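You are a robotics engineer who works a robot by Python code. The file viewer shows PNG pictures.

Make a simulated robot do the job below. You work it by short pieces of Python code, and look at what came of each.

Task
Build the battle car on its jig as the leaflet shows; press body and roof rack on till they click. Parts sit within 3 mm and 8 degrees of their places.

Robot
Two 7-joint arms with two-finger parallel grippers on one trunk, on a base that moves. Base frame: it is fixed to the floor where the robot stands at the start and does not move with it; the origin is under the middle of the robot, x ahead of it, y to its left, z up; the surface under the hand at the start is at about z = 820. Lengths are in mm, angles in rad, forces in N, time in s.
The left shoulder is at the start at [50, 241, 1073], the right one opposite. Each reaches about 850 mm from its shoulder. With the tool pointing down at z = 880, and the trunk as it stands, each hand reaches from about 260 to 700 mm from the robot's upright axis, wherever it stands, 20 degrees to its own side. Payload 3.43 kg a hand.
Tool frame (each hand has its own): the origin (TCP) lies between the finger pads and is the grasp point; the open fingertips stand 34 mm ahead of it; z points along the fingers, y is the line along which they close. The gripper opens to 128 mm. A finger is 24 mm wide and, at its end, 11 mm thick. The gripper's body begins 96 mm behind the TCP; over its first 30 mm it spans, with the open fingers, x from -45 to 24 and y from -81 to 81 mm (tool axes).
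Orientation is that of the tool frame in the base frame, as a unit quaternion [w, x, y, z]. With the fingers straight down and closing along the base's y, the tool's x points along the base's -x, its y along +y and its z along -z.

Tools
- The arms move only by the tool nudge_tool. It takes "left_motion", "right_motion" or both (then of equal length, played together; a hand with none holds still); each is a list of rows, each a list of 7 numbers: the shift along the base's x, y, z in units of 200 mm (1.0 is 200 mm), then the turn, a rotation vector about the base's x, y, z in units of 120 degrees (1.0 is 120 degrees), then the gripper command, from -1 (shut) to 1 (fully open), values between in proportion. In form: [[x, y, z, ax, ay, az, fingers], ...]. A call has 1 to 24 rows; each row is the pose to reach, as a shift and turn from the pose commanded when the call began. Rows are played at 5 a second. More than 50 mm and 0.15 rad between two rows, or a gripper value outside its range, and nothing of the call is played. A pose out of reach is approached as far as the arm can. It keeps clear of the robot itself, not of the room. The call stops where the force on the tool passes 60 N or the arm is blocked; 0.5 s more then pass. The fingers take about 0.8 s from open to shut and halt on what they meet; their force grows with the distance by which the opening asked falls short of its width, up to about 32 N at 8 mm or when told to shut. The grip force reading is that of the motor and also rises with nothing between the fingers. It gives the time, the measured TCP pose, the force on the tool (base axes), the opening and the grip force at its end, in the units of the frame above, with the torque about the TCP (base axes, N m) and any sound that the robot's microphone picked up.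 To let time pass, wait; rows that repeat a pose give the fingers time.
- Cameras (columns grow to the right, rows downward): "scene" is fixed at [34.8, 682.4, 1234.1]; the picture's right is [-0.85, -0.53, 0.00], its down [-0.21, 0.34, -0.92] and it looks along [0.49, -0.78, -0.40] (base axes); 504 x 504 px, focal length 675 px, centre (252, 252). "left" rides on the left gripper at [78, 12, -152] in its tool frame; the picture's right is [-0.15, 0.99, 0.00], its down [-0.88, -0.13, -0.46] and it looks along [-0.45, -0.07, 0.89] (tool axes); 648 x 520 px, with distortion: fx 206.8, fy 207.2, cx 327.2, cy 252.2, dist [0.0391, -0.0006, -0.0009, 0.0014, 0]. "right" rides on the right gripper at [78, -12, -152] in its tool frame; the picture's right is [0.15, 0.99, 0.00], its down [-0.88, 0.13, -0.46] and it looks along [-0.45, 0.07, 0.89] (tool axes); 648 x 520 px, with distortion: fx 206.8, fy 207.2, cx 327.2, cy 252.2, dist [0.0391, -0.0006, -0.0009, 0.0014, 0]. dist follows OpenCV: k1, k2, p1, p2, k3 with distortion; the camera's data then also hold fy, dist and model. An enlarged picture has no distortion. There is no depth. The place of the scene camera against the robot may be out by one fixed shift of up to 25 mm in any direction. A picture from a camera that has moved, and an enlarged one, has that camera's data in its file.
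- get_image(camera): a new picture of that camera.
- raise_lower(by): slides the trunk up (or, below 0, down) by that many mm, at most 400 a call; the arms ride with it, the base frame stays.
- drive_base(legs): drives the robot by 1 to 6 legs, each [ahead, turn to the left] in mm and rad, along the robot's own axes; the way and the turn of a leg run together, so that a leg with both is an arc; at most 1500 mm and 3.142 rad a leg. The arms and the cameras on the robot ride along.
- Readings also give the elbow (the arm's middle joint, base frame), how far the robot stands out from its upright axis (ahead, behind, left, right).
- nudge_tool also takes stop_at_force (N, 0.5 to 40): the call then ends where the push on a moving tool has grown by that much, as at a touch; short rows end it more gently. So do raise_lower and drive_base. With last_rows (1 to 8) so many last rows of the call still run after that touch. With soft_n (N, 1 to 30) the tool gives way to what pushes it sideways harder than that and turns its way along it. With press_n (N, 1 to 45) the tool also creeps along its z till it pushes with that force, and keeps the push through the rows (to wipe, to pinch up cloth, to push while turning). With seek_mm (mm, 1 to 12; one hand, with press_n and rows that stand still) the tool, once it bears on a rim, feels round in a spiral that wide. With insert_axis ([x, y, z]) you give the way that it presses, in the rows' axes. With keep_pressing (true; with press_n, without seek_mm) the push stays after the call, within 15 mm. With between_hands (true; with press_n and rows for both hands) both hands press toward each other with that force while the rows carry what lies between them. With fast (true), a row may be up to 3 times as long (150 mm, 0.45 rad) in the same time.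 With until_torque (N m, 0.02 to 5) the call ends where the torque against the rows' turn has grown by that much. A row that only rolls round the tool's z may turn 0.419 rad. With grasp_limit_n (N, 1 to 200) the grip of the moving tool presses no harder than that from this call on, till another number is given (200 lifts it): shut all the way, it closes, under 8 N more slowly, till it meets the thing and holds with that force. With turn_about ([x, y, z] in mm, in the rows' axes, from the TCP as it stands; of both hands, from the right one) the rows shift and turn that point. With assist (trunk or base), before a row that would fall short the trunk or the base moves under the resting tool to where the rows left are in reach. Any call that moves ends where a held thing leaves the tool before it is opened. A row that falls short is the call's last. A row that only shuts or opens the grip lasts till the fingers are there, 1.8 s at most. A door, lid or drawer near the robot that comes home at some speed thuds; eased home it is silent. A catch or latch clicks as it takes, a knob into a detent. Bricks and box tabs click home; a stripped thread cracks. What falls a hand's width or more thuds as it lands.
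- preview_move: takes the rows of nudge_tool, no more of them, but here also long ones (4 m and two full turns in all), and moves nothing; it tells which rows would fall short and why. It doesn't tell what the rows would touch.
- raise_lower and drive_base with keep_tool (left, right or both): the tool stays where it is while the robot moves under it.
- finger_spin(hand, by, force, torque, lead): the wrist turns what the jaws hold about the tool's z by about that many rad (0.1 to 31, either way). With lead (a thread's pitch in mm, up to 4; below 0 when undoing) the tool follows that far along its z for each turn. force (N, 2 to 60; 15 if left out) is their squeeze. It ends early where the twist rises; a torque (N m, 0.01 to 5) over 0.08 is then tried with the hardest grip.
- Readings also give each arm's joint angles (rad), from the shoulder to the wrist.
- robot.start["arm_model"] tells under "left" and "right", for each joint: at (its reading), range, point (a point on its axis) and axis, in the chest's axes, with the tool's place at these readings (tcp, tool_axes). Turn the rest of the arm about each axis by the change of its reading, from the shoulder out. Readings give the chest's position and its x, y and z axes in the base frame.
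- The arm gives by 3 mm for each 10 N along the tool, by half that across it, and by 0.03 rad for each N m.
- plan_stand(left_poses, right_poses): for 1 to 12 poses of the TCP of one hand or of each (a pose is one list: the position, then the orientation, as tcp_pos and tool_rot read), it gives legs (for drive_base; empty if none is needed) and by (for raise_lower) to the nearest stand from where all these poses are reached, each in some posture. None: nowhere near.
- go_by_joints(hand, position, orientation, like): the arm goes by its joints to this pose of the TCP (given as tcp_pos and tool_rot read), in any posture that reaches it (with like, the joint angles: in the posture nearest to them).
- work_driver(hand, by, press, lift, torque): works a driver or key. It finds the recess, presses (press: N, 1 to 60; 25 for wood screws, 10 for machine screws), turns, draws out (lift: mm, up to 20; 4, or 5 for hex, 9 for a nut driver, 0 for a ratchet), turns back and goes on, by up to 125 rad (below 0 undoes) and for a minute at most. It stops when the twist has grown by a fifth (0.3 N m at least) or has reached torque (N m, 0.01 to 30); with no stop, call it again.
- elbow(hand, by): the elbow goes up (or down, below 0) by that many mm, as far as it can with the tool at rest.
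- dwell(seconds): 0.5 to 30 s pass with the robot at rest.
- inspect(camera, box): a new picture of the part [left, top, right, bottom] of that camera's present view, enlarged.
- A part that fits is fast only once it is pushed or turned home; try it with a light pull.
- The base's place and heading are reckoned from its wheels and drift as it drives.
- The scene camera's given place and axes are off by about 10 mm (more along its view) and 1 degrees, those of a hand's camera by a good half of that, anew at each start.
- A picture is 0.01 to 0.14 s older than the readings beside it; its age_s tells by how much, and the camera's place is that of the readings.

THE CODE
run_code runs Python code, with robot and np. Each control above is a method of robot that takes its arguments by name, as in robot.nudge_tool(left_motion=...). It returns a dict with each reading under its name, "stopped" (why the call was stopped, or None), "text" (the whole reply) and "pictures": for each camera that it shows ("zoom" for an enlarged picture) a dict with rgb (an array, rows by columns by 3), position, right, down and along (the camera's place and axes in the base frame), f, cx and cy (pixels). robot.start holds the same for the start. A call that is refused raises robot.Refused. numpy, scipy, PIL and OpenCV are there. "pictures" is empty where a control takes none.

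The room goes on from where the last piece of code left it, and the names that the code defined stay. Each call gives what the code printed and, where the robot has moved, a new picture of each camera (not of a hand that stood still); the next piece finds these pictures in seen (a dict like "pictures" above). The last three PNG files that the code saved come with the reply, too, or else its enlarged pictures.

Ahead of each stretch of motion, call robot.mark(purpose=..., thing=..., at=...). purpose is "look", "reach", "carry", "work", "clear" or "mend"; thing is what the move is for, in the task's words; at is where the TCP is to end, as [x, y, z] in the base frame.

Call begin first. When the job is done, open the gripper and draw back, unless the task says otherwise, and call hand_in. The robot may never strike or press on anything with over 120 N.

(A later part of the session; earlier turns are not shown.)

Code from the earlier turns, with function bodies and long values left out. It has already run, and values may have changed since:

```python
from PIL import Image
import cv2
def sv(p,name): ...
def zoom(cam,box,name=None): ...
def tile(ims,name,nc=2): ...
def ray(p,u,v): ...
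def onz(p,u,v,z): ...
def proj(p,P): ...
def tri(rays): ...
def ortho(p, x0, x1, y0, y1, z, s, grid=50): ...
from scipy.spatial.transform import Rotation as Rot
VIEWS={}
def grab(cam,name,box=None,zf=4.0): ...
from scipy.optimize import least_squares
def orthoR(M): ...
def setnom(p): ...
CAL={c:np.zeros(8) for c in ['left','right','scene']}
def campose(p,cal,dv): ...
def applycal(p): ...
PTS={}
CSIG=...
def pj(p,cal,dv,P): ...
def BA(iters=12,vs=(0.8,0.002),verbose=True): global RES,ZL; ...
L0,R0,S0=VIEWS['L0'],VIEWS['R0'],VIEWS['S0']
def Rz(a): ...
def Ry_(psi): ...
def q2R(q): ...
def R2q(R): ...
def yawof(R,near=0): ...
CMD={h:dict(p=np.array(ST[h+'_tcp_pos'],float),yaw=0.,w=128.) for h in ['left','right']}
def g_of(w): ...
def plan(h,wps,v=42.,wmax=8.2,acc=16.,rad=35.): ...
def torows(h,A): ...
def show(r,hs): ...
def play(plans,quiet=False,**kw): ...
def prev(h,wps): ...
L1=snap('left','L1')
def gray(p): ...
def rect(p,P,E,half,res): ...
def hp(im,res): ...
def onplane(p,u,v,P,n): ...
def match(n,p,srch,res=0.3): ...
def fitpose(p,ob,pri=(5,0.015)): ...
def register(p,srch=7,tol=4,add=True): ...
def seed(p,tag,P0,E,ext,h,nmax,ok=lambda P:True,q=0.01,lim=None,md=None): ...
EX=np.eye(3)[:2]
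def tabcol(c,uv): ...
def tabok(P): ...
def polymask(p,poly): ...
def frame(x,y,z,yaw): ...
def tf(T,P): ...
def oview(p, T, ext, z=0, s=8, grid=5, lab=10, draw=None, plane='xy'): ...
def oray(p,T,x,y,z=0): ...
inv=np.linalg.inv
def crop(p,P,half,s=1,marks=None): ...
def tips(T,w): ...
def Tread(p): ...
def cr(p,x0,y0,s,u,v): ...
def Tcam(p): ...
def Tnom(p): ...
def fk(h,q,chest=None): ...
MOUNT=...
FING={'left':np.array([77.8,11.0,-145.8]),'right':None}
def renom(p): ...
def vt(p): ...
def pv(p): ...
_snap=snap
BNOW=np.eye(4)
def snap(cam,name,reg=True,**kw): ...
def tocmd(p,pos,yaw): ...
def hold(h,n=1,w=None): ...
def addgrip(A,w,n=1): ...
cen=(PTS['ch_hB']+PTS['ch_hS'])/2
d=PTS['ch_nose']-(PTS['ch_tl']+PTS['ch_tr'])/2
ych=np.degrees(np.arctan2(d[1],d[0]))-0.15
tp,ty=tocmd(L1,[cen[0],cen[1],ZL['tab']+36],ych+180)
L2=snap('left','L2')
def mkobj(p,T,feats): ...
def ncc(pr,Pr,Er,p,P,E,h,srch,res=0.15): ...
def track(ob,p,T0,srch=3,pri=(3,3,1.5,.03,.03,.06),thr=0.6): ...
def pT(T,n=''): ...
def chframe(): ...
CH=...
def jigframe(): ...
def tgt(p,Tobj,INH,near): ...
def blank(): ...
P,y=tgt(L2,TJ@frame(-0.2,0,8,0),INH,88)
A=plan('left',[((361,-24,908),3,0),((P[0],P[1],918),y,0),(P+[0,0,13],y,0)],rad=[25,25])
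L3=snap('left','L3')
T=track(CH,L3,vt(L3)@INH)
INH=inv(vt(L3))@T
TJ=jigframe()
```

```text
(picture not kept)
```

```python
def lower(h,T,Tgoal,over=1.5,F=6,step=3.,p=None,**kw):
    c=CMD[h]; d=Tgoal[:3,3]-T[:3,3]; M=Tgoal[:3,:3]@T[:3,:3].T; dy=np.degrees(np.arctan2(M[1,0],M[0,0]))
    if p is not None:
        arm=T[:3,3]-vt(p)[:3,3]; d=d-(Rz(dy)@arm-arm)
    dz=d[2]-over; n=min(24,int(np.ceil(abs(dz)/step))); print('lower',d.round(2),'dyaw %.2f'%dy)
    assert np.linalg.norm(d[:2])<6 and abs(dy)<8 and dz<0
    A=np.array([[c['p'][0]+d[0],c['p'][1]+d[1],c['p'][2]+dz*(i+1)/n,c['yaw']+dy,c['w']] for i in range(n)])
    r=play({h:A},stop_at_force=F,**kw); print('aim',A[-1].round(1)); return r
r=lower('left',T,TJ@frame(-0.2,0,8,0))
L4=snap('left','L4'); T=track(CH,L4,vt(L4)@INH); pT(inv(TJ)@T,'in jig')
tile([oview(L4,TJ,(-95,95,-33,33),z=8,s=5)],'a.png',1)
```

```text
lower [  0.13  -0.65 -12.83] dyaw -0.02
left [443.8, 220.1, 876.0] yaw 88.06 z [0.003 0.003] F [-0.3, 0.3, 0.0] T [-0.05, 0.0, 0.04] w 54.5 20.2 q [2.054, 0.792, -2.063, 1.866, -1.288, 1.353, -0.644] cmd [443.8 220.1 876. ]
stopped stopped in row 5 (left hand): the force on the tool changed by as much as was asked; the commanded pose now lies on the row's line, as far along as the tool got ["left joints allow a turn about the tool's z of: [2.269, -3.84]", 'robot x, y, heading: [1.7, -1.0, 0.008]', 'chest position: [1.1, 0.6, 1073.7]', "stopped in row 5 (left hand): the force on the tool changed by as much as was asked; the commanded pose now lies on the row's line, as far along as the tool got"]
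aim [443.4 220.  874.6  88.    0. ]
L4 matched 29 good {'tab': 7, 'jb': 4, 'lf': 18} med 0.17 [-0.69 -0.29  0.41] [ 0.7 -0.  -0.8]
L4 vis tcp [443.78 220.21 876.6 ] yaw 87.98 tilt [0.0032 0.0023] vis-cmd [-0.02  0.11  0.6 ] -0.07
track 18 / 20 err [0.  0.1 0.1 0.1 0.2 0.2 0.3 0.3 0.4 0.4 0.4 0.5 0.5 0.6 0.8 0.9 1.  1. ] d [ 0.02 -0.    0.01] [ 0.01 -0.02 -0.  ]
in jig [-0.06  0.53  8.48] yaw -0.06 tilt [0.0015 0.    ]
at 10 s; pictures: scene, left, a.png
```

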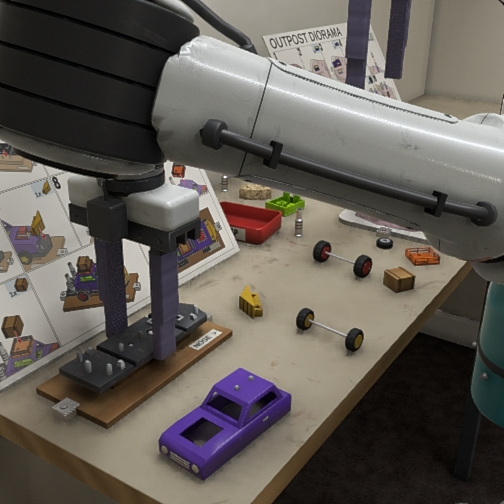

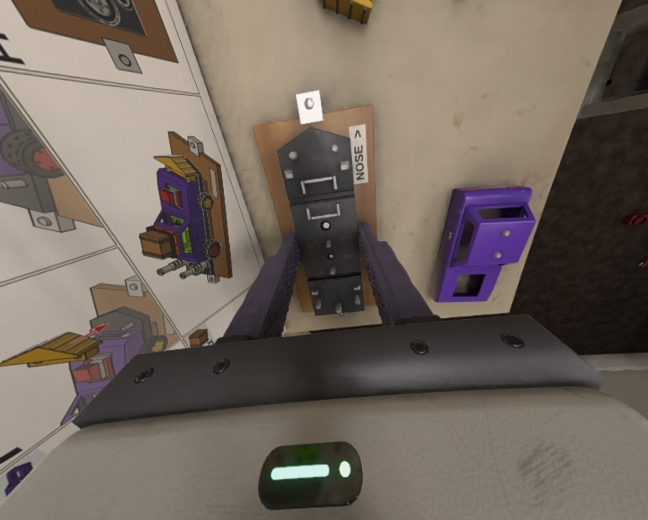

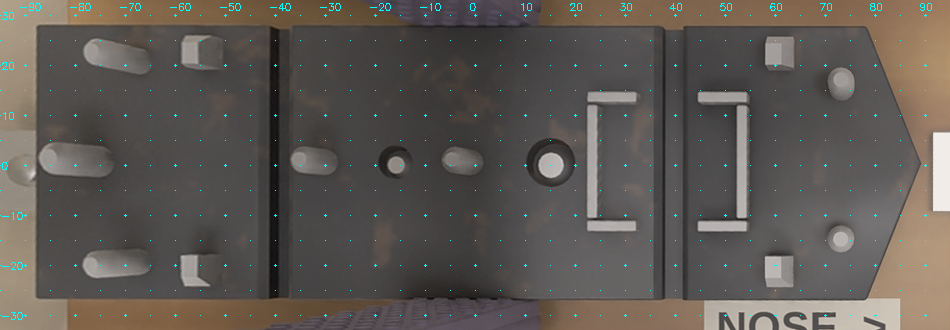

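```python
ZT=ZL['tab']
Ta=frame(365,-110,ZT+14,-10); Tb=frame(298,70,ZT+12,-9)
tile([oview(p,T_,(-52,52,-24,24),s=6) for p in (L2,L1,R0) for T_ in (Ta,Tb)],'a.png',2)
```

```text
at 10 s; pictures: a.png
```

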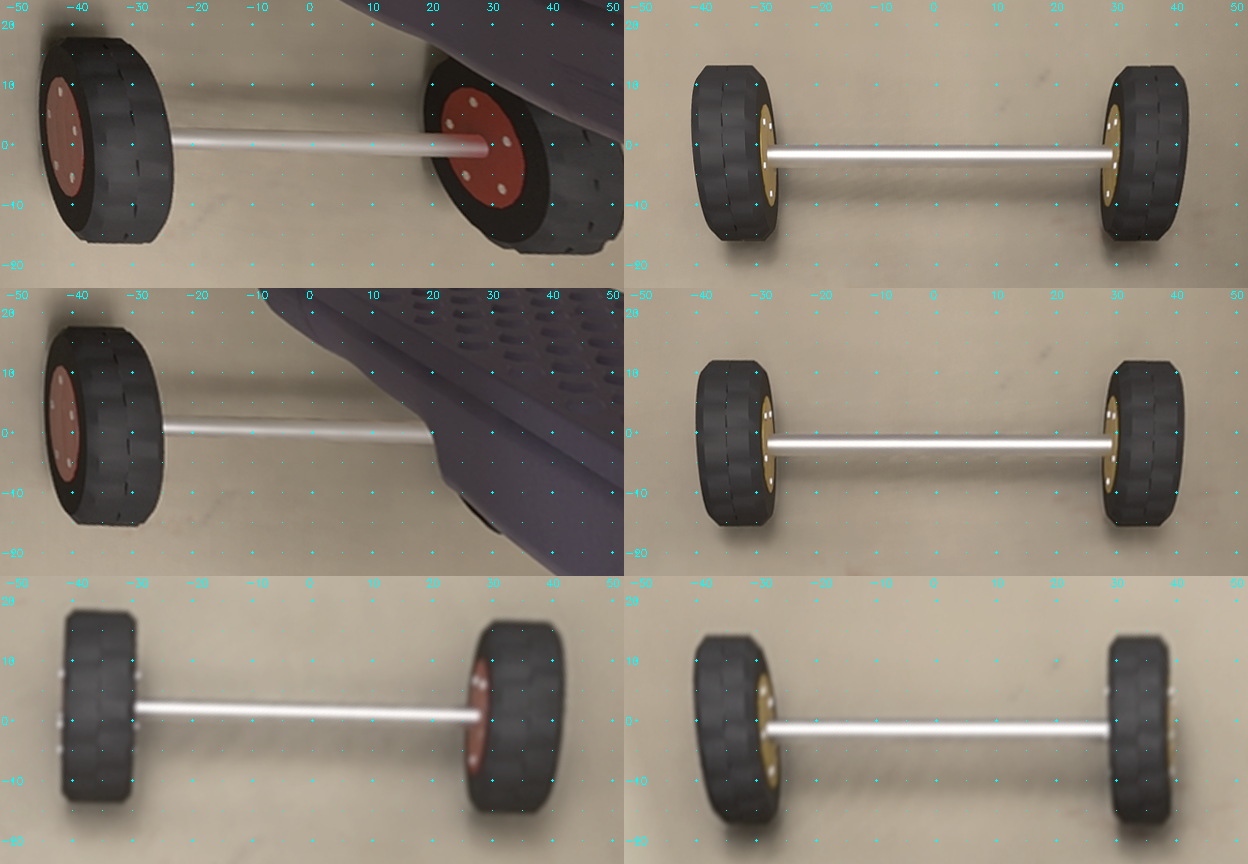

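```python
Tt=frame(540,-262,ZT,85)
tile([oview(p,Tt,(-40,40,-30,30),z=14,s=6) for p in (R0,L0)]+[crop(S0,[540,-262,835],(120,90),2),oview(R0,frame(290,-100,ZT,0),(-40,40,-30,30),z=10,s=6)],'a.png',2)
```

```text
at 10 s; pictures: a.png
```

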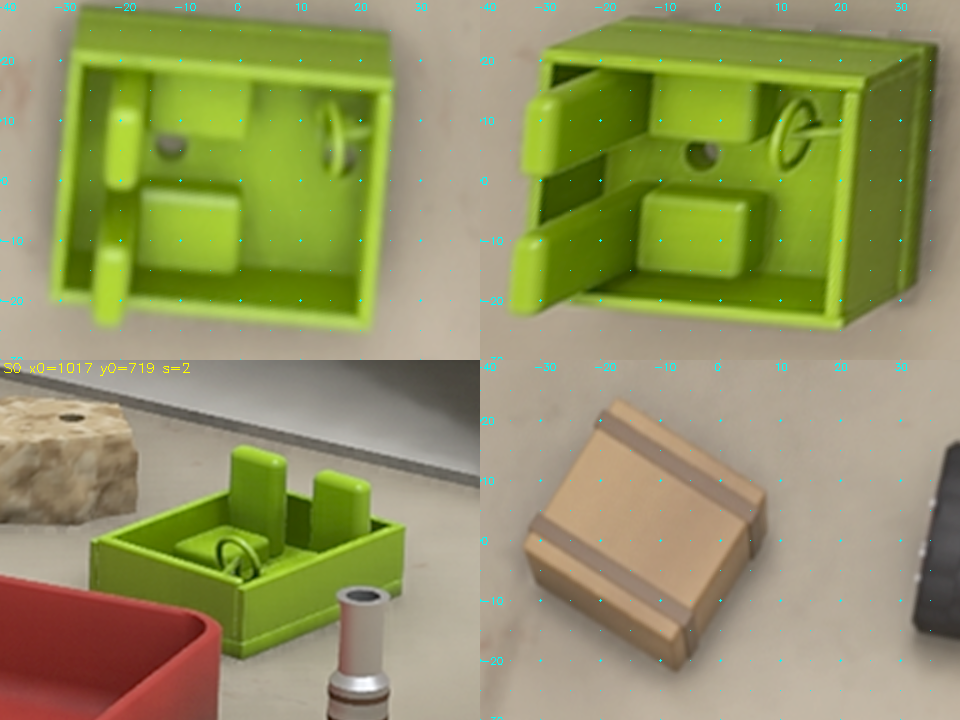

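```python
Ta=frame(*tf(frame(365,-110,ZT,-10),[-0.5,1.1,15.5]),-11.4); Tb=frame(*tf(frame(298,70,ZT,-9),[0.1,-2.1,13]),-9.0); pT(Ta);pT(Tb)
c=CMD['left']['p']
AL=np.vstack([hold('left',1,70),plan('left',[(c+[0,0,48],88,74),((*Ta[:2,3],925),78.6,94),((*Ta[:2,3],898),78.6,94)],rad=[22,20])])
AR=plan('right',[((541,-265,1000),-9,80),((541,-265,915),-9,72)],v=26,acc=10,rad=50)
print(len(AL),len(AR)); n=max(len(AL),len(AR))
pad=lambda A,n:np.vstack([A]+[A[-1:]]*(n-len(A)))
AL2=np.vstack([pad(AL,n),AL[-1]-[0,0,38,0,0]])
print(robot.preview_move(left_motion=torows('left',AL2),right_motion=torows('right',pad(AR,n+1)))['text'])
print(np.hstack([pad(AL,n),pad(AR,n)]).round(0))
```

```text
[ 364.7  -108.83  835.46] yaw -11.40 tilt [ 0. -0.]
 [297.77  67.91 832.96] yaw -9.00 tilt [ 0. -0.]
14 13
every row is in reach
[[ 444.  220.  876.   88.   70.  387. -221. 1083.   -0.  126.]
 [ 444.  220.  884.   88.   12.  400. -225. 1076.   -1.  122.]
 [ 444.  220.  905.   88.   45.  420. -230. 1065.   -2.  116.]
 [ 438.  196.  924.   87.   75.  441. -236. 1053.   -3.  110.]
 [ 429.  159.  924.   86.   78.  463. -242. 1042.   -5.  103.]
 [ 420.  121.  924.   85.   80.  484. -249. 1031.   -6.   97.]
 [ 411.   83.  924.   84.   82.  505. -255. 1019.   -7.   91.]
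 [ 402.   46.  925.   83.   85.  524. -260. 1004.   -8.   85.]
 [ 393.    8.  925.   82.   87.  537. -264.  983.   -9.   80.]
 [ 384.  -30.  925.   81.   89.  541. -265.  959.   -9.   76.]
 [ 375.  -68.  925.   80.   91.  541. -265.  936.   -9.   74.]
 [ 367. -101.  923.   79.   94.  541. -265.  921.   -9.   73.]
 [ 365. -109.  906.   79.   94.  541. -265.  915.   -9.   72.]
 [ 365. -109.  898.   79.   94.  541. -265.  915.   -9.   72.]]
at 10 s; pictures: scene
```

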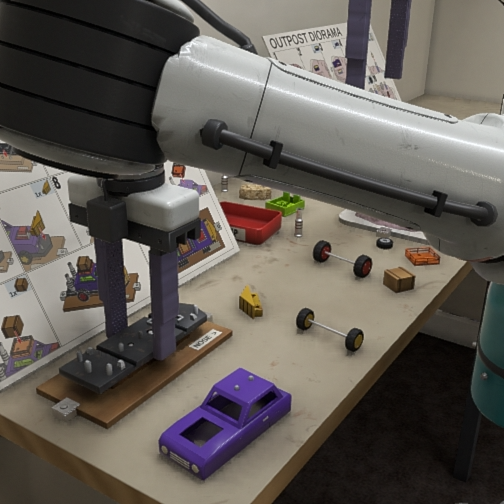

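```python
def release(h,w,thing):
    robot.mark(purpose='clear',thing=thing,at=CMD[h]['p'].round(1).tolist()); return play({h:hold(h,1,w)})
r=release('left',68,'chassis')
assert r['left_gripper_width']>62
robot.mark(purpose='reach',thing='rear axle (red wheels)',at=[365,-109,860])
AL=plan('left',[(c+[0,0,48],88,74),((*Ta[:2,3],925),78.6,94),((*Ta[:2,3],898),78.6,94)],rad=[22,20])
r=play({'left':AL,'right':AR})
L5=snap('left','L5'); R1=snap('right','R1'); BA()
tile([oview(L5,Ta,(-72,52,-24,24),s=6),oview(R1,frame(540.7,-265,ZT,81),(-40,40,-30,30),z=16,s=8)],'a.png',1)
```

```text
left [443.8, 220.1, 876.0] yaw 88.06 z [0.003 0.003] F [0.2, 0.4, 0.0] T [-0.02, 0.01, -0.01] w 68.5 0.1 q [2.054, 0.792, -2.063, 1.866, -1.288, 1.353, -0.644] cmd [443.8 220.1 876. ]
stopped None ["left joints allow a turn about the tool's z of: [2.269, -3.84]", 'robot x, y, heading: [1.7, -1.0, 0.008]', 'chest position: [1.1, 0.6, 1073.7]']
left [365.0, -108.1, 899.3] yaw 78.88 z [ 0.003 -0.   ] F [0.3, 0.1, -0.5] T [0.02, 0.0, 0.0] w 93.5 0.1 q [2.016, -0.127, -1.826, 1.499, -1.096, 1.318, -0.258] cmd [ 364.7 -108.8  898. ]
right [541.3, -265.5, 915.0] yaw -8.95 z [-0.002  0.006] F [-0.6, -1.1, 0.3] T [-0.01, 0.0, -0.01] w 73.1 0.1 q [1.88, 0.71, -1.815, 1.37, -1.332, 1.578, -2.354] cmd [ 541. -265.  915.]
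stopped None ["left joints allow a turn about the tool's z of: [2.793, -1.92]", "right joints allow a turn about the tool's z of: [5.411, -0.524]", 'robot x, y, heading: [1.7, -1.0, 0.008]', 'chest position: [-0.2, 0.5, 1073.8]']
L5 matched 17 good {'tab': 17} med 0.56 [-0.99 -0.14 -0.26] [ 3.4 -4.2  0.2]
L5 vis tcp [ 365.84 -107.47  898.74] yaw 78.84 tilt [0.0083 0.003 ] vis-cmd [1.14 1.36 0.74] 0.24
R1 matched 35 good {'tab': 19, 'lf': 15} med 0.21 [-0.36  1.05  1.41] [-0.2 -0.5 -0.3]
R1 vis tcp [ 541.04 -264.05  915.84] yaw -8.90 tilt [0.0002 0.004 ] vis-cmd [0.04 0.95 0.84] 0.10
left [-0.07  0.18  0.3 ] [ 2.7 -2.9 -3.7  1.1 -0.2] sd [0.4 0.5 0.6] [1.  1.3 2.1 1.1 0.3]
right [ 0.3   1.41 -6.81] [-5.2  1.7 -6.5  0.3 -0.4] sd [0.9 1.  1.1] [1.7 1.8 2.4 2.  0.6]
scene [5.43 9.78 8.69] [ -9.6  12.3 -11.5  -0.8   0.2] sd [1.7 0.9 2.3] [0.5 2.1 1.  2.  0.8]
L0 140 med px 0.12 [ 0.7  0.  -0.6] [-0.3  0.4  0.9]
L1 35 med px 0.09 [-0.2 -0.4  0.8] [-1.  -0.2 -0.5]
L2 20 med px 0.10 [-0.4  0.2 -0.6] [ 0.7 -0.1  0.4]
L3 31 med px 0.11 [0.4 0.4 0. ] [-1.2  0.8 -0.3]
L4 29 med px 0.09 [-0.3 -0.1  0.3] [ 0.2  0.1 -0.6]
L5 17 med px 0.19 [-0.2 -0.  -0.2] [ 0.9 -0.7  0.1]
R0 96 med px 0.22 [-0.1 -0.3 -0.3] [-0.3 -0.2  0.3]
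R1 34 med px 0.06 [0.1 0.3 0.5] [ 0.2 -0.  -0.1]
S0 121 med px 0.10 [-0. -0. -0.] [-0.  0. -0.]
{'jb': 827.67, 'bl': 840.71, 'ch': 827.38, 'rack': 831.16, 'st': 863.55, 'tab': 819.55}
at 14 s; pictures: scene, right, left, a.png
```

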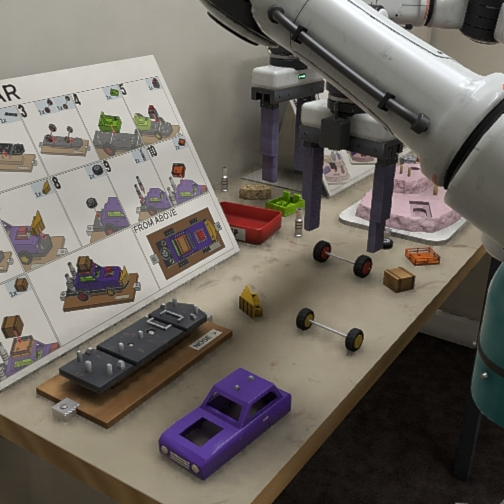

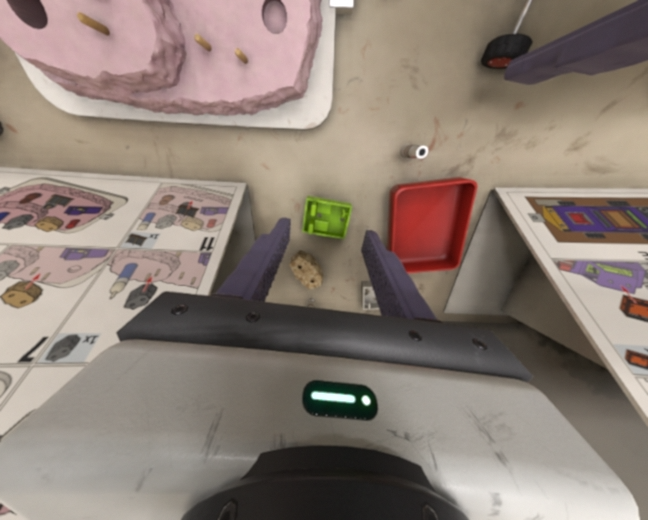

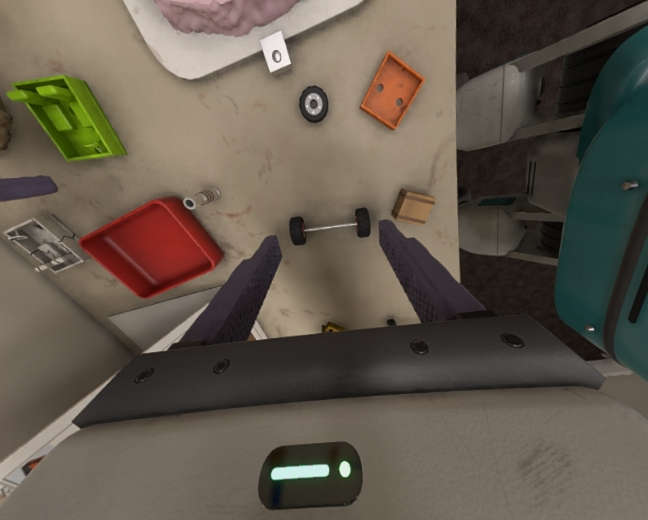

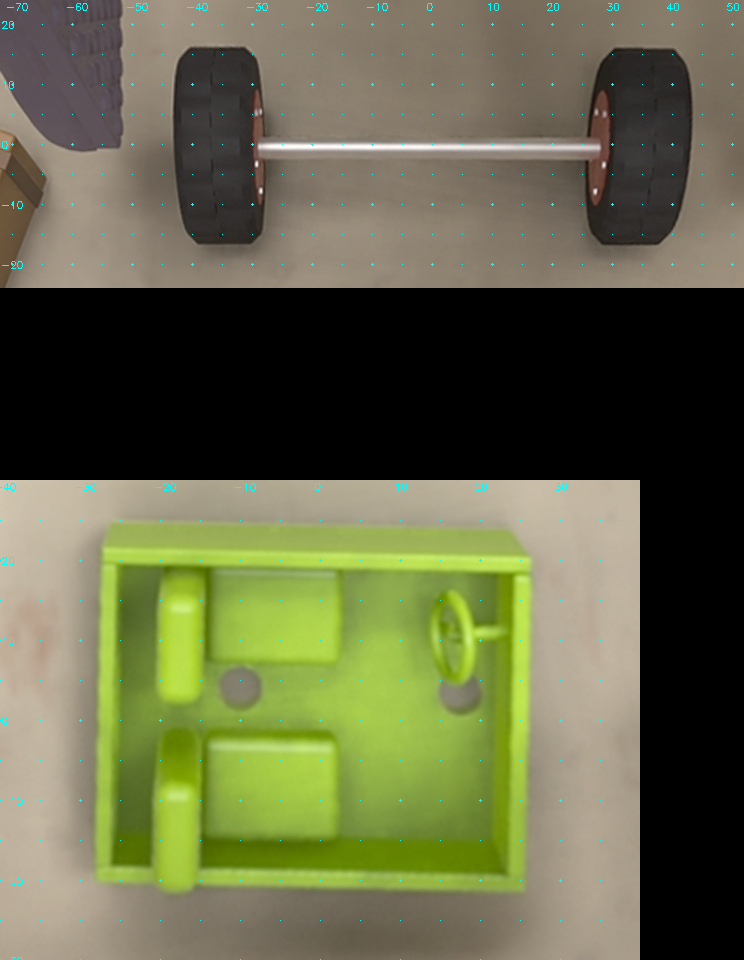

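```python
S2=snap('scene','S2',box=[30,130,370,430])
ZT=ZL['tab']; TJ=jigframe()
Ta2=frame(*tf(Ta,[-0.4,-0.15,0])[:2],ZT+15.5,-11.55)
def pick(h,p,pos,yaw,w,F,acc=10):
    tp,ty=tocmd(p,pos,yaw); print('pick',tp.round(1),round(ty,2)); assert np.linalg.norm((tp-CMD[h]['p'])[:2])<10 and abs(ty-CMD[h]['yaw'])<15
    return play({h:addgrip(addgrip(plan(h,[(tp,ty,w)],acc=acc),w),0)},grasp_limit_n=F)
r=pick('left',L5,Ta2[:3,3]+[0,0,24],78.45,91,14)
L6=snap('left','L6')
TC=track(CH,S2,TJ@frame(0,0,8,0),pri=(2,2,.1,.001,.001,.03),thr=0.5); pT(inv(TJ)@TC,'chassis in jig')
tile([oview(L6,Ta2,(-52,52,-24,24),s=6),oview(S2,TJ,(-95,95,-33,33),z=8,s=6)],'a.png',1)
```

```text
pick [ 362.9 -110.1  858.5] 78.21
left [363.2, -110.8, 857.3] yaw 78.39 z [0.004 0.001] F [0.3, 0.1, 0.2] T [0.01, -0.01, -0.02] w 80.2 11.9 q [1.953, -0.152, -1.881, 1.511, -1.152, 1.251, -0.237] cmd [ 362.9 -110.1  858.5]
stopped None ["left joints allow a turn about the tool's z of: [2.793, -1.745]", 'robot x, y, heading: [1.7, -1.0, 0.008]', 'chest position: [-0.2, 0.5, 1073.8]']
L6 matched 13 good {'tab': 13} med 0.27 [-0.16 -0.73  0.66] [ 1.6 -0.1 -0.3]
L6 vis tcp [ 363.96 -110.56  858.65] yaw 78.35 tilt [0.0042 0.0027] vis-cmd [ 1.05 -0.49  0.12] 0.13
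track 15 / 20 err [0.1 0.1 0.3 0.4 0.5 0.6 0.6 0.7 0.8 0.9 0.9 1.  1.2 2.4 2.4] d [0.96 1.26 0.  ] [ 0.    0.02 -0.03]
chassis in jig [0.96 1.26 8.  ] yaw -0.03 tilt [ 0.0004 -0.    ]
at 16 s; pictures: scene, left, a.png
```

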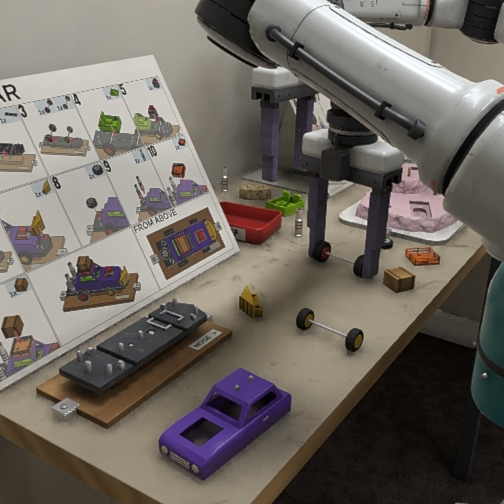

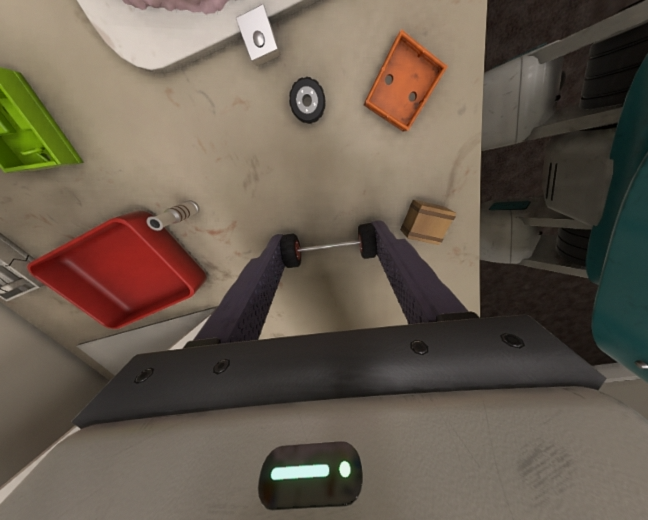

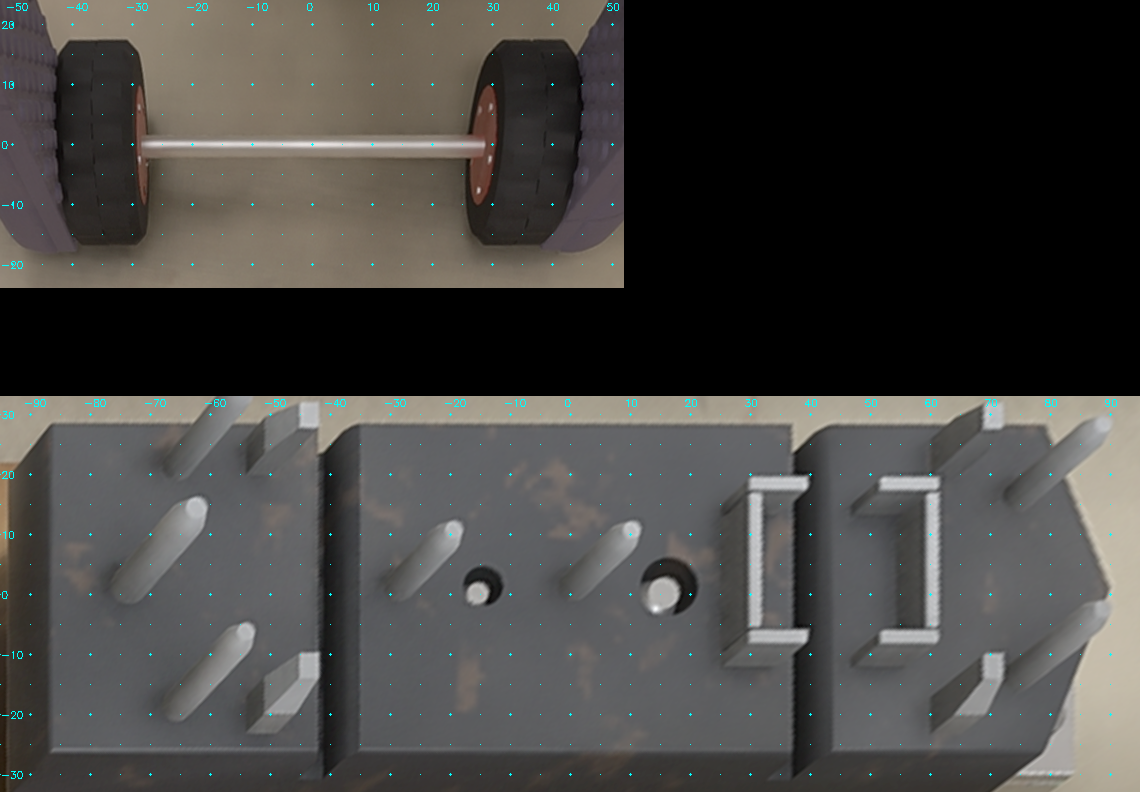

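```python
INH=inv(vt(L6))@Ta2@frame(0,-0.2,0,0); pT(INH,'in hand')
CJ=frame(-0.06,0.45,8.45,-0.05)
P,y=tgt(L6,TJ@CJ@frame(-39.2,0,-2.8,90),INH,88); print(P,y)
robot.mark(purpose='carry',thing='rear axle (red wheels)',at=P.round(1).tolist())
c=CMD['left']['p']
r=play({'left':plan('left',[((c[0],c[1],918),79,0),((P[0],P[1],925),y,0),(P+[0,0,21],y,0)],rad=[25,22])})
L7=snap('left','L7')
TC=track(CH,L7,TJ@CJ); pT(inv(TJ)@TC,'chassis in jig')
T=vt(L7)@INH; pT(inv(TC)@T,'axle in car')
tile([oview(L7,T,(-52,52,-24,24),s=6)],'a.png',1)
```

```text
in hand [-1.41  0.11 23.61] yaw -90.10 tilt [-0.0035 -0.0036]
[444.93562207 256.28773582 869.96356647] 88.08679329609811
left [444.7, 258.9, 890.8] yaw 88.14 z [-0.004  0.001] F [0.6, 0.0, 0.5] T [-0.01, -0.02, 0.01] w 80.2 12.8 q [2.08, 0.888, -2.058, 1.85, -1.286, 1.417, -0.742] cmd [444.9 256.3 891. ]
stopped None ["left joints allow a turn about the tool's z of: [2.269, -3.84]", 'robot x, y, heading: [1.7, -1.0, 0.008]', 'chest position: [-0.2, 0.5, 1073.7]']
L7 matched 27 good {'tab': 7, 'jb': 4, 'lf': 16} med 0.13 [-0.41 -1.2   0.05] [ 1.1  0.8 -0. ]
L7 vis tcp [444.91 258.11 890.14] yaw 88.11 tilt [-0.0036  0.0017] vis-cmd [-0.02  1.82 -0.82] 0.02
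track 19 / 20 err [0.1 0.2 0.2 0.2 0.2 0.3 0.3 0.3 0.4 0.4 0.4 0.6 0.7 0.8 0.8 1.  1.2 1.3 1.3] d [0.12 0.05 0.16] [0.32 0.24 0.03]
chassis in jig [0.06 0.5  8.61] yaw -0.02 tilt [ 0.0042 -0.0056]
axle in car [-41.17  -0.18  17.05] yaw 89.99 tilt [-0.0062  0.0128]
at 19 s; pictures: scene, left, a.png
```

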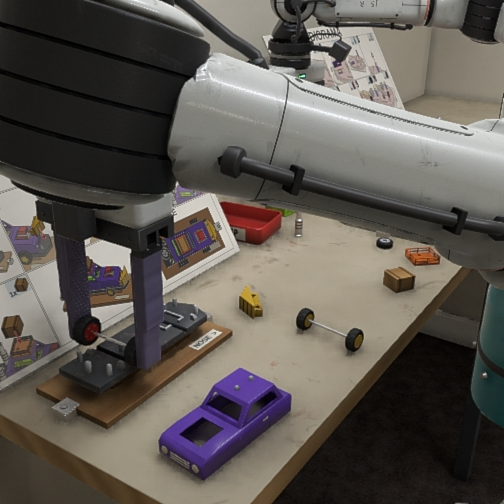

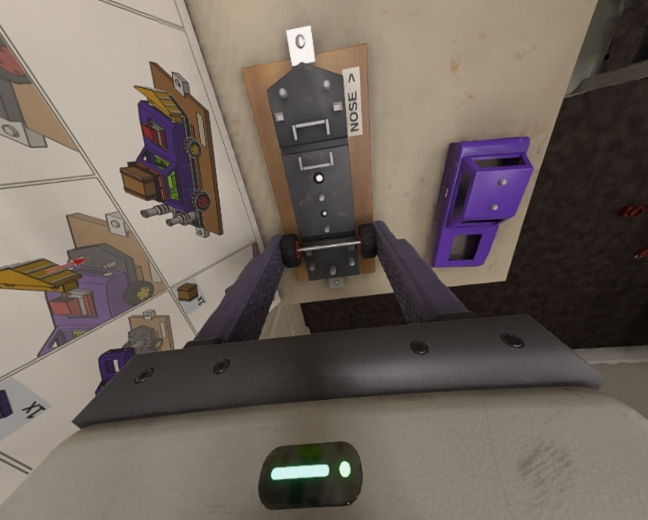

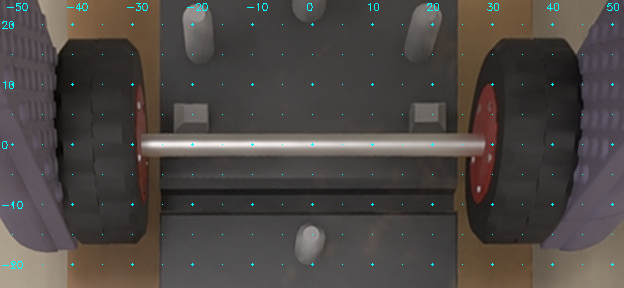

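```python
CJ=frame(0,0.48,8.5,-0.03); TC=TJ@CJ
def shifted(T,d): T=T.copy(); T[:3,3]+=d; return T
r=lower('left',T,shifted(TC@frame(-39.2,0,-2.8,90),[-0.2,0.6,0]),F=3,over=2)
L8=snap('left','L8'); T=vt(L8)@INH; pT(inv(TC)@T,'axle in car')
tile([oview(L8,TC@frame(-39.2,0,-2.8,90),(-52,52,-24,24),s=8)],'a.png',1)
```

```text
lower [  0.01  -1.24 -20.13] dyaw -0.01
left [446.7, 255.5, 874.1] yaw 88.14 z [-0.006  0.   ] F [0.3, 0.7, 0.2] T [0.01, -0.03, -0.02] w 80.2 12.7 q [2.044, 0.881, -2.065, 1.852, -1.316, 1.382, -0.73] cmd [446.7 255.5 874.1]
stopped stopped in row 8 (left hand): the force on the tool changed by as much as was asked; the commanded pose now lies on the row's line, as far along as the tool got ["left joints allow a turn about the tool's z of: [2.269, -3.84]", 'robot x, y, heading: [1.7, -1.0, 0.008]', 'chest position: [-0.2, 0.5, 1073.7]', "stopped in row 8 (left hand): the force on the tool changed by as much as was asked; the commanded pose now lies on the row's line, as far along as the tool got"]
aim [444.9 255.  868.8  88.1   0. ]
L8 matched 26 good {'tab': 7, 'jb': 4, 'lf': 15} med 0.16 [-0.93 -0.31 -0.27] [ 0.7 -2.1 -0.6]
L8 vis tcp [446.31 255.74 872.97] yaw 88.12 tilt [-0.0029  0.0013] vis-cmd [-0.39  0.24 -1.13] -0.02
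axle in car [-38.7    1.22   0.16] yaw 90.01 tilt [-0.0023  0.0065]
at 21 s; pictures: scene, left, a.png
```

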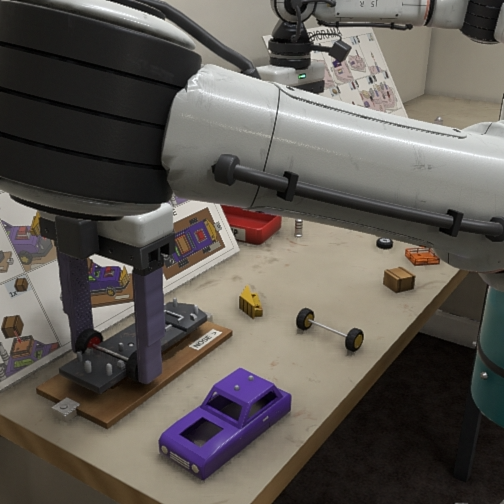

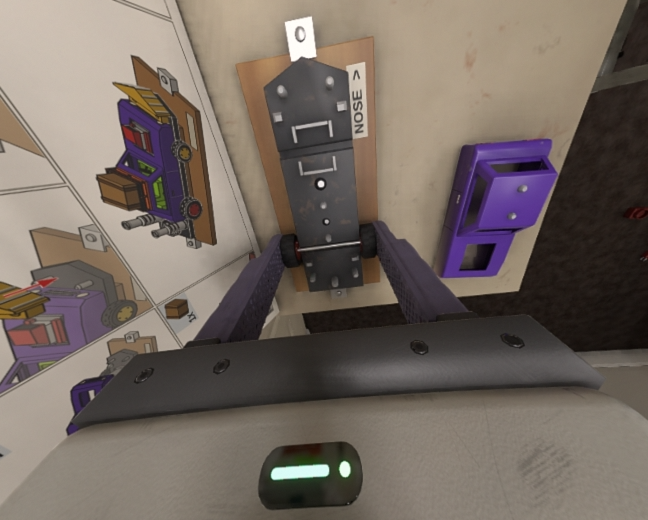

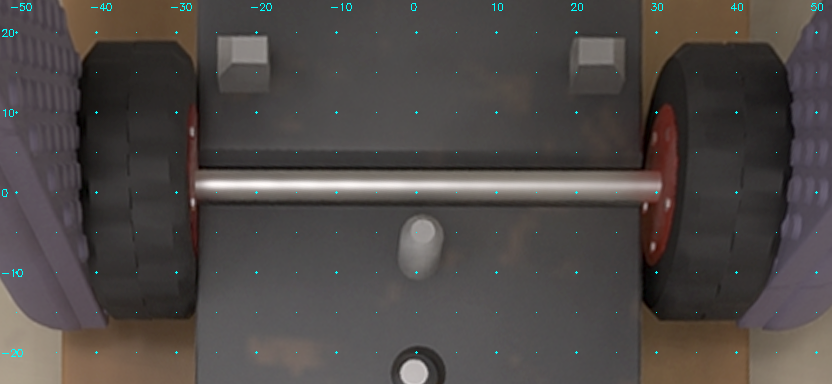

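```python
_lower=lower
def lower(h,T,Tgoal,over=1.5,F=6,step=3.,p=None,**kw):
    c=CMD[h]; d=Tgoal[:3,3]-T[:3,3]; M=Tgoal[:3,:3]@T[:3,:3].T; dy=np.degrees(np.arctan2(M[1,0],M[0,0]))
    if p is not None:
        arm=T[:3,3]-vt(p)[:3,3]; d=d-(Rz(dy)@arm-arm)
    dz=d[2]-over; n=min(24,int(np.ceil(abs(dz)/step))); print('lower',d.round(2),'dyaw %.2f'%dy)
    assert np.linalg.norm(d[:2])<6 and abs(dy)<8 and dz<0
    A=np.array([[c['p'][0]+d[0],c['p'][1]+d[1],c['p'][2]+dz*(i+1)/n,c['yaw']+dy,c['w']] for i in range(n)])
    r=play({h:A},stop_at_force=F,**kw); print('aim',A[-1].round(1)); CMD[h]['p'][:2]=A[-1,:2]; CMD[h]['yaw']=A[-1,3]; return r
def show(r,hs):
    for h in hs:
        R=q2R(r[h+'_tool_rot'])
        print(h,r[h+'_tcp_pos'],'yaw %.2f'%yawof(R,CMD[h]['yaw']),'z',R[:2,2].round(3),'F',r[h+'_ft_force'],'T',r[h+'_ft_torque'],'w',r[h+'_gripper_width'],r[h+'_gripper_force'],'q',r[h+'_joint angles'])
    ex=[l for l in r['text'].split('\n') if not l.startswith(('left_','right_','clock','trunk travel','stands out','chest axes','robot x','left joints allow','right joints allow'))]
    print(ex)
CMD['left']['p'][:2]=[444.9,255.0]; CMD['left']['p'][2]=873.2
r=lower('left',T,shifted(TC@frame(-39.2,0,-2.8,90),[0.4,0,0]),F=7,over=2,step=1.5)
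L9=snap('left','L9'); T=vt(L9)@INH; pT(inv(TC)@T,'axle in car')
tile([oview(L9,TC@frame(-39.2,0,-2.8,90),(-52,52,-24,24),s=8)],'a.png',1)
```

```text
lower [-0.8   0.53 -2.96] dyaw -0.01
left [443.8, 255.6, 870.8] yaw 88.22 z [-0.001  0.001] F [0.3, 1.0, 1.5] T [0.05, -0.12, 0.07] w 80.2 12.7 q [2.04, 0.887, -2.066, 1.864, -1.325, 1.377, -0.723]
['chest position: [-0.3, 0.5, 1073.8]']
aim [444.1 255.5 868.2  88.1   0. ]
L9 matched 25 good {'tab': 7, 'jb': 4, 'lf': 13} med 0.50 [-0.3   0.11 -0.69] [-2.4  0.1 -0.9]
L9 vis tcp [444.54 256.06 869.05] yaw 88.09 tilt [-0.0014 -0.0016] vis-cmd [0.45 0.53 0.8 ] -0.03
axle in car [-38.9   -0.52  -3.78] yaw 89.99 tilt [-0.0051  0.0049]
at 33 s; pictures: scene, left, a.png
```

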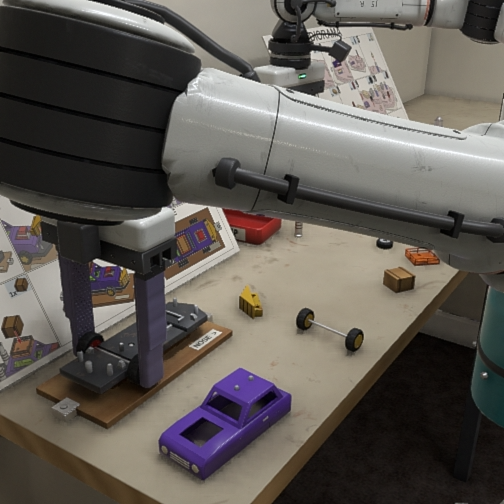

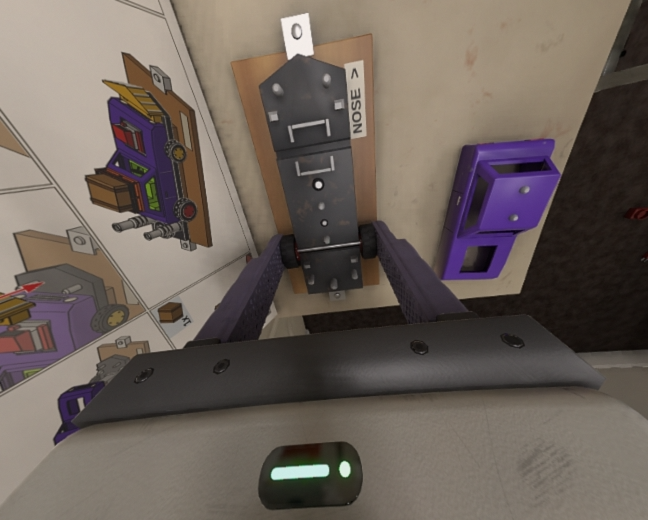

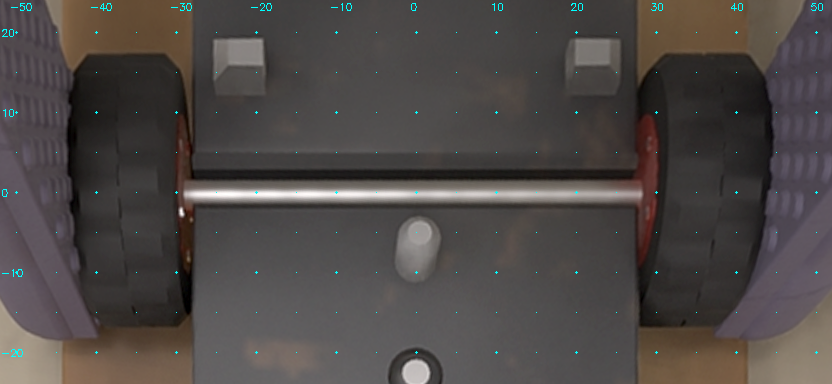

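```python
r=release('left',93,'rear axle'); assert r['left_gripper_width']>88
c=CMD['left']['p']; Tb[2,3]=ZT+13
robot.mark(purpose='reach',thing='front axle (yellow wheels)',at=(Tb[:3,3]+[0,0,25]).round(1).tolist())
r=play({'left':plan('left',[((c[0],c[1],922),88,93),((*Tb[:2,3],918),81,93),((*Tb[:2,3],890),81,93)],rad=[20,20])})
L10=snap('left','L10')
tile([oview(L10,Tb,(-52,52,-24,24),s=6),zoom('scene',[40,290,220,430])['rgb']],'a.png',2)
```

```text
left [443.6, 255.5, 868.3] yaw 88.22 z [-0.003  0.   ] F [0.4, 0.0, -0.4] T [0.03, 0.02, 0.0] w 93.5 0.0 q [2.037, 0.887, -2.068, 1.862, -1.325, 1.375, -0.724]
['chest position: [-0.2, 0.5, 1073.7]']
left [298.4, 67.1, 888.4] yaw 81.24 z [-0.003  0.003] F [-0.4, -0.1, 0.2] T [0.02, 0.03, 0.03] w 93.5 0.2 q [2.122, 0.422, -1.897, 2.217, -1.197, 1.222, -0.082]
['chest position: [-0.2, 0.5, 1074.0]']
L10 matched 36 good {'tab': 16, 'jb': 3, 'lf': 17} med 0.28 [-0.68 -0.37 -0.63] [-0.1 -1.2 -0.8]
L10 vis tcp [298.67  67.3  888.45] yaw 81.10 tilt [-0.0013  0.0032] vis-cmd [ 0.9  -0.61 -1.55] 0.10
at 38 s; pictures: scene, left, a.png
```

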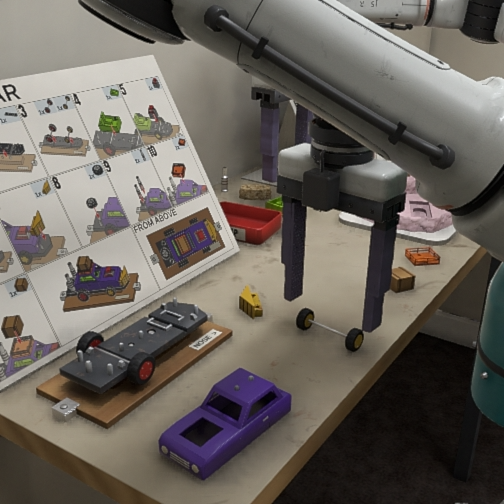

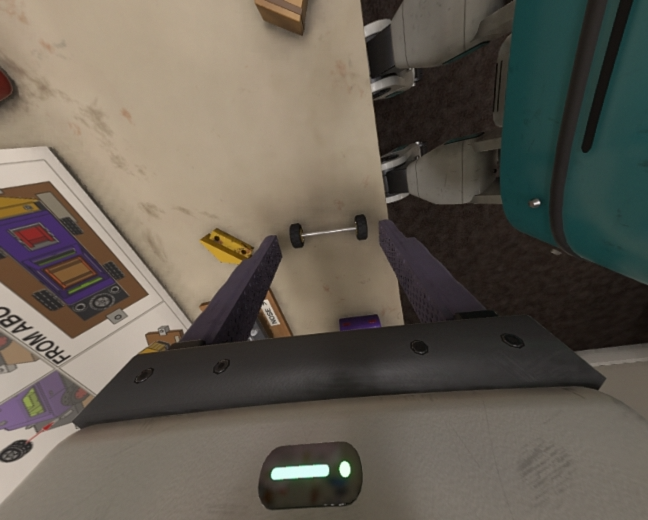

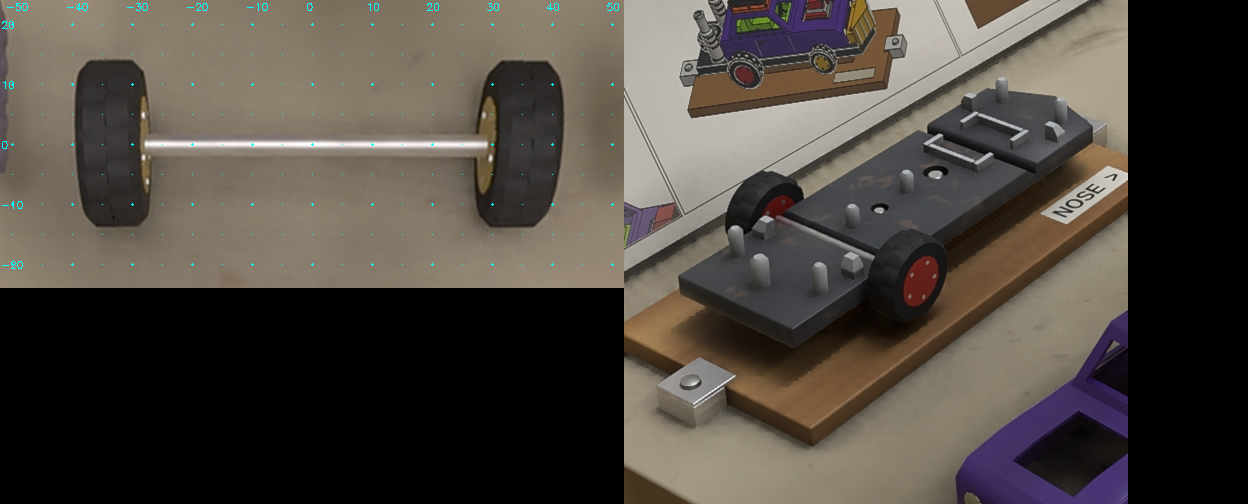

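```python
MERR={'left':np.array([0.5,0.3,-0.5]),'right':np.array([0.3,0.3,0.])}
def errnow(p): return tf(inv(p['B']),vt(p)[:3,3])-p['cmd']['p']
def byaw(B): return np.degrees(np.arctan2(B[1,0],B[0,0]))
def tocmd(p,pos,yaw,rho=0.4):
    T=vt(p); c=p['cmd']; m=MERR[p['cam']]
    return tf(inv(p['B']),pos)-(m+rho*(errnow(p)-m)), yaw-yawof(T[:3,:3],c['yaw'])+c['yaw']
Tb2=Tb@frame(0.3,0,0,0)
r=pick('left',L10,Tb2[:3,3]+[0,0,25],81,89,14)
L11=snap('left','L11')
tile([oview(L11,Tb2,(-52,52,-24,24),s=6)],'a.png',1)
```

```text
pick [297.4  67.9 858.5] 80.9
left [299.0, 66.6, 858.6] yaw 81.08 z [-0.004  0.002] F [0.3, 1.2, 0.0] T [-0.01, 0.02, 0.03] w 76.4 11.7 q [2.068, 0.401, -1.951, 2.231, -1.288, 1.173, -0.044]
['chest position: [-0.2, 0.5, 1074.0]']
L11 matched 21 good {'tab': 12, 'jb': 1, 'lf': 8} med 0.34 [-0.42 -0.63 -0.43] [ 0.9 -2.  -0.4]
L11 vis tcp [298.55  67.36 858.95] yaw 81.02 tilt [-0.0016  0.0033] vis-cmd [ 1.14 -0.57  0.48] 0.12
at 40 s; pictures: scene, left, a.png
```

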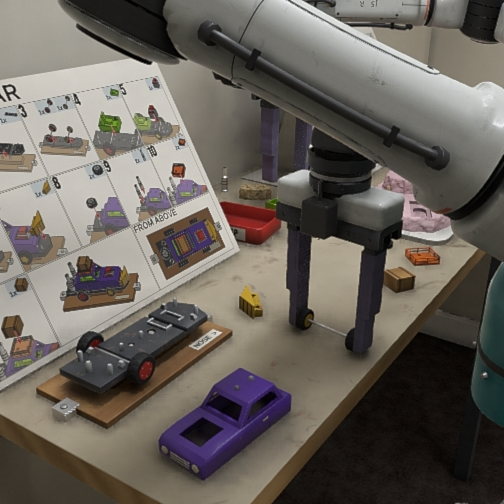

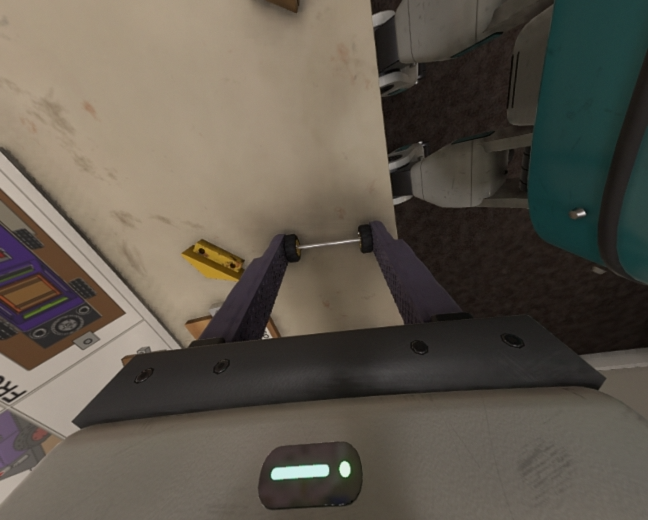

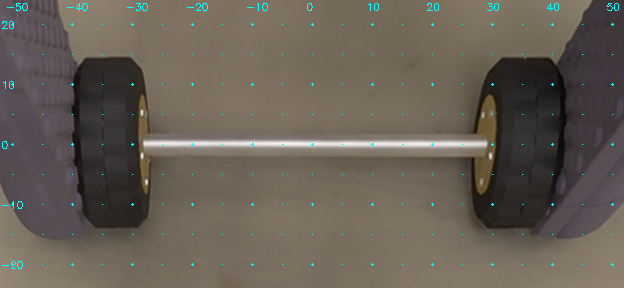

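```python
INH=inv(vt(L11))@Tb2@frame(0.2,-0.05,0,-0.1); pT(INH,'in hand')
GO=TC@frame(39.3,0,-2.8,90)
P,y=tgt(L11,GO,INH,88); P=P-MERR['left']; print(P,y)
robot.mark(purpose='carry',thing='front axle (yellow wheels)',at=P.round(1).tolist())
c=CMD['left']['p']
r=play({'left':plan('left',[((c[0]+5,c[1]+3,910),81,0),((P[0],P[1],920),y,0),(P+[0,0,18],y,0)],rad=[25,18])})
L12=snap('left','L12')
T=track(CH,L12,TC); pT(inv(TJ)@T,'chassis in jig')
T=vt(L12)@INH; pT(inv(TC)@T,'axle in car')
tile([oview(L12,T,(-52,52,-24,24),s=6)],'a.png',1)
```

```text
in hand [-0.3   0.3  26.41] yaw -89.88 tilt [-0.003   0.0021]
[442.37158784 178.57102618 873.31359561] 88.33287120860703
left [441.7, 180.8, 891.8] yaw 88.22 z [0.001 0.001] F [0.6, 0.0, -0.7] T [0.04, -0.03, 0.01] w 76.4 12.1 q [2.053, 0.688, -2.009, 1.843, -1.246, 1.37, -0.562]
['chest position: [-0.2, 0.5, 1073.8]']
L12 matched 35 good {'tab': 3, 'jb': 4, 'lf': 28} med 0.18 [ 0.31 -1.53  0.48] [ 0.7  1.4 -0.1]
L12 vis tcp [442.77 180.4  891.78] yaw 88.16 tilt [0.0005 0.0042] vis-cmd [0.4  1.83 0.47] -0.17
track 19 / 20 err [0.1 0.1 0.2 0.2 0.2 0.3 0.4 0.4 0.5 0.5 0.7 0.8 0.8 0.8 1.1 1.1 1.4 3.9 5. ] d [ 0.63 -0.35  0.59] [ 0.11 -0.19  0.15]
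chassis in jig [0.63 0.13 9.09] yaw 0.12 tilt [-0.0033 -0.0019]
axle in car [37.74 -0.08 16.17] yaw 89.83 tilt [ 0.0012 -0.0025]
at 42 s; pictures: scene, left, a.png
```

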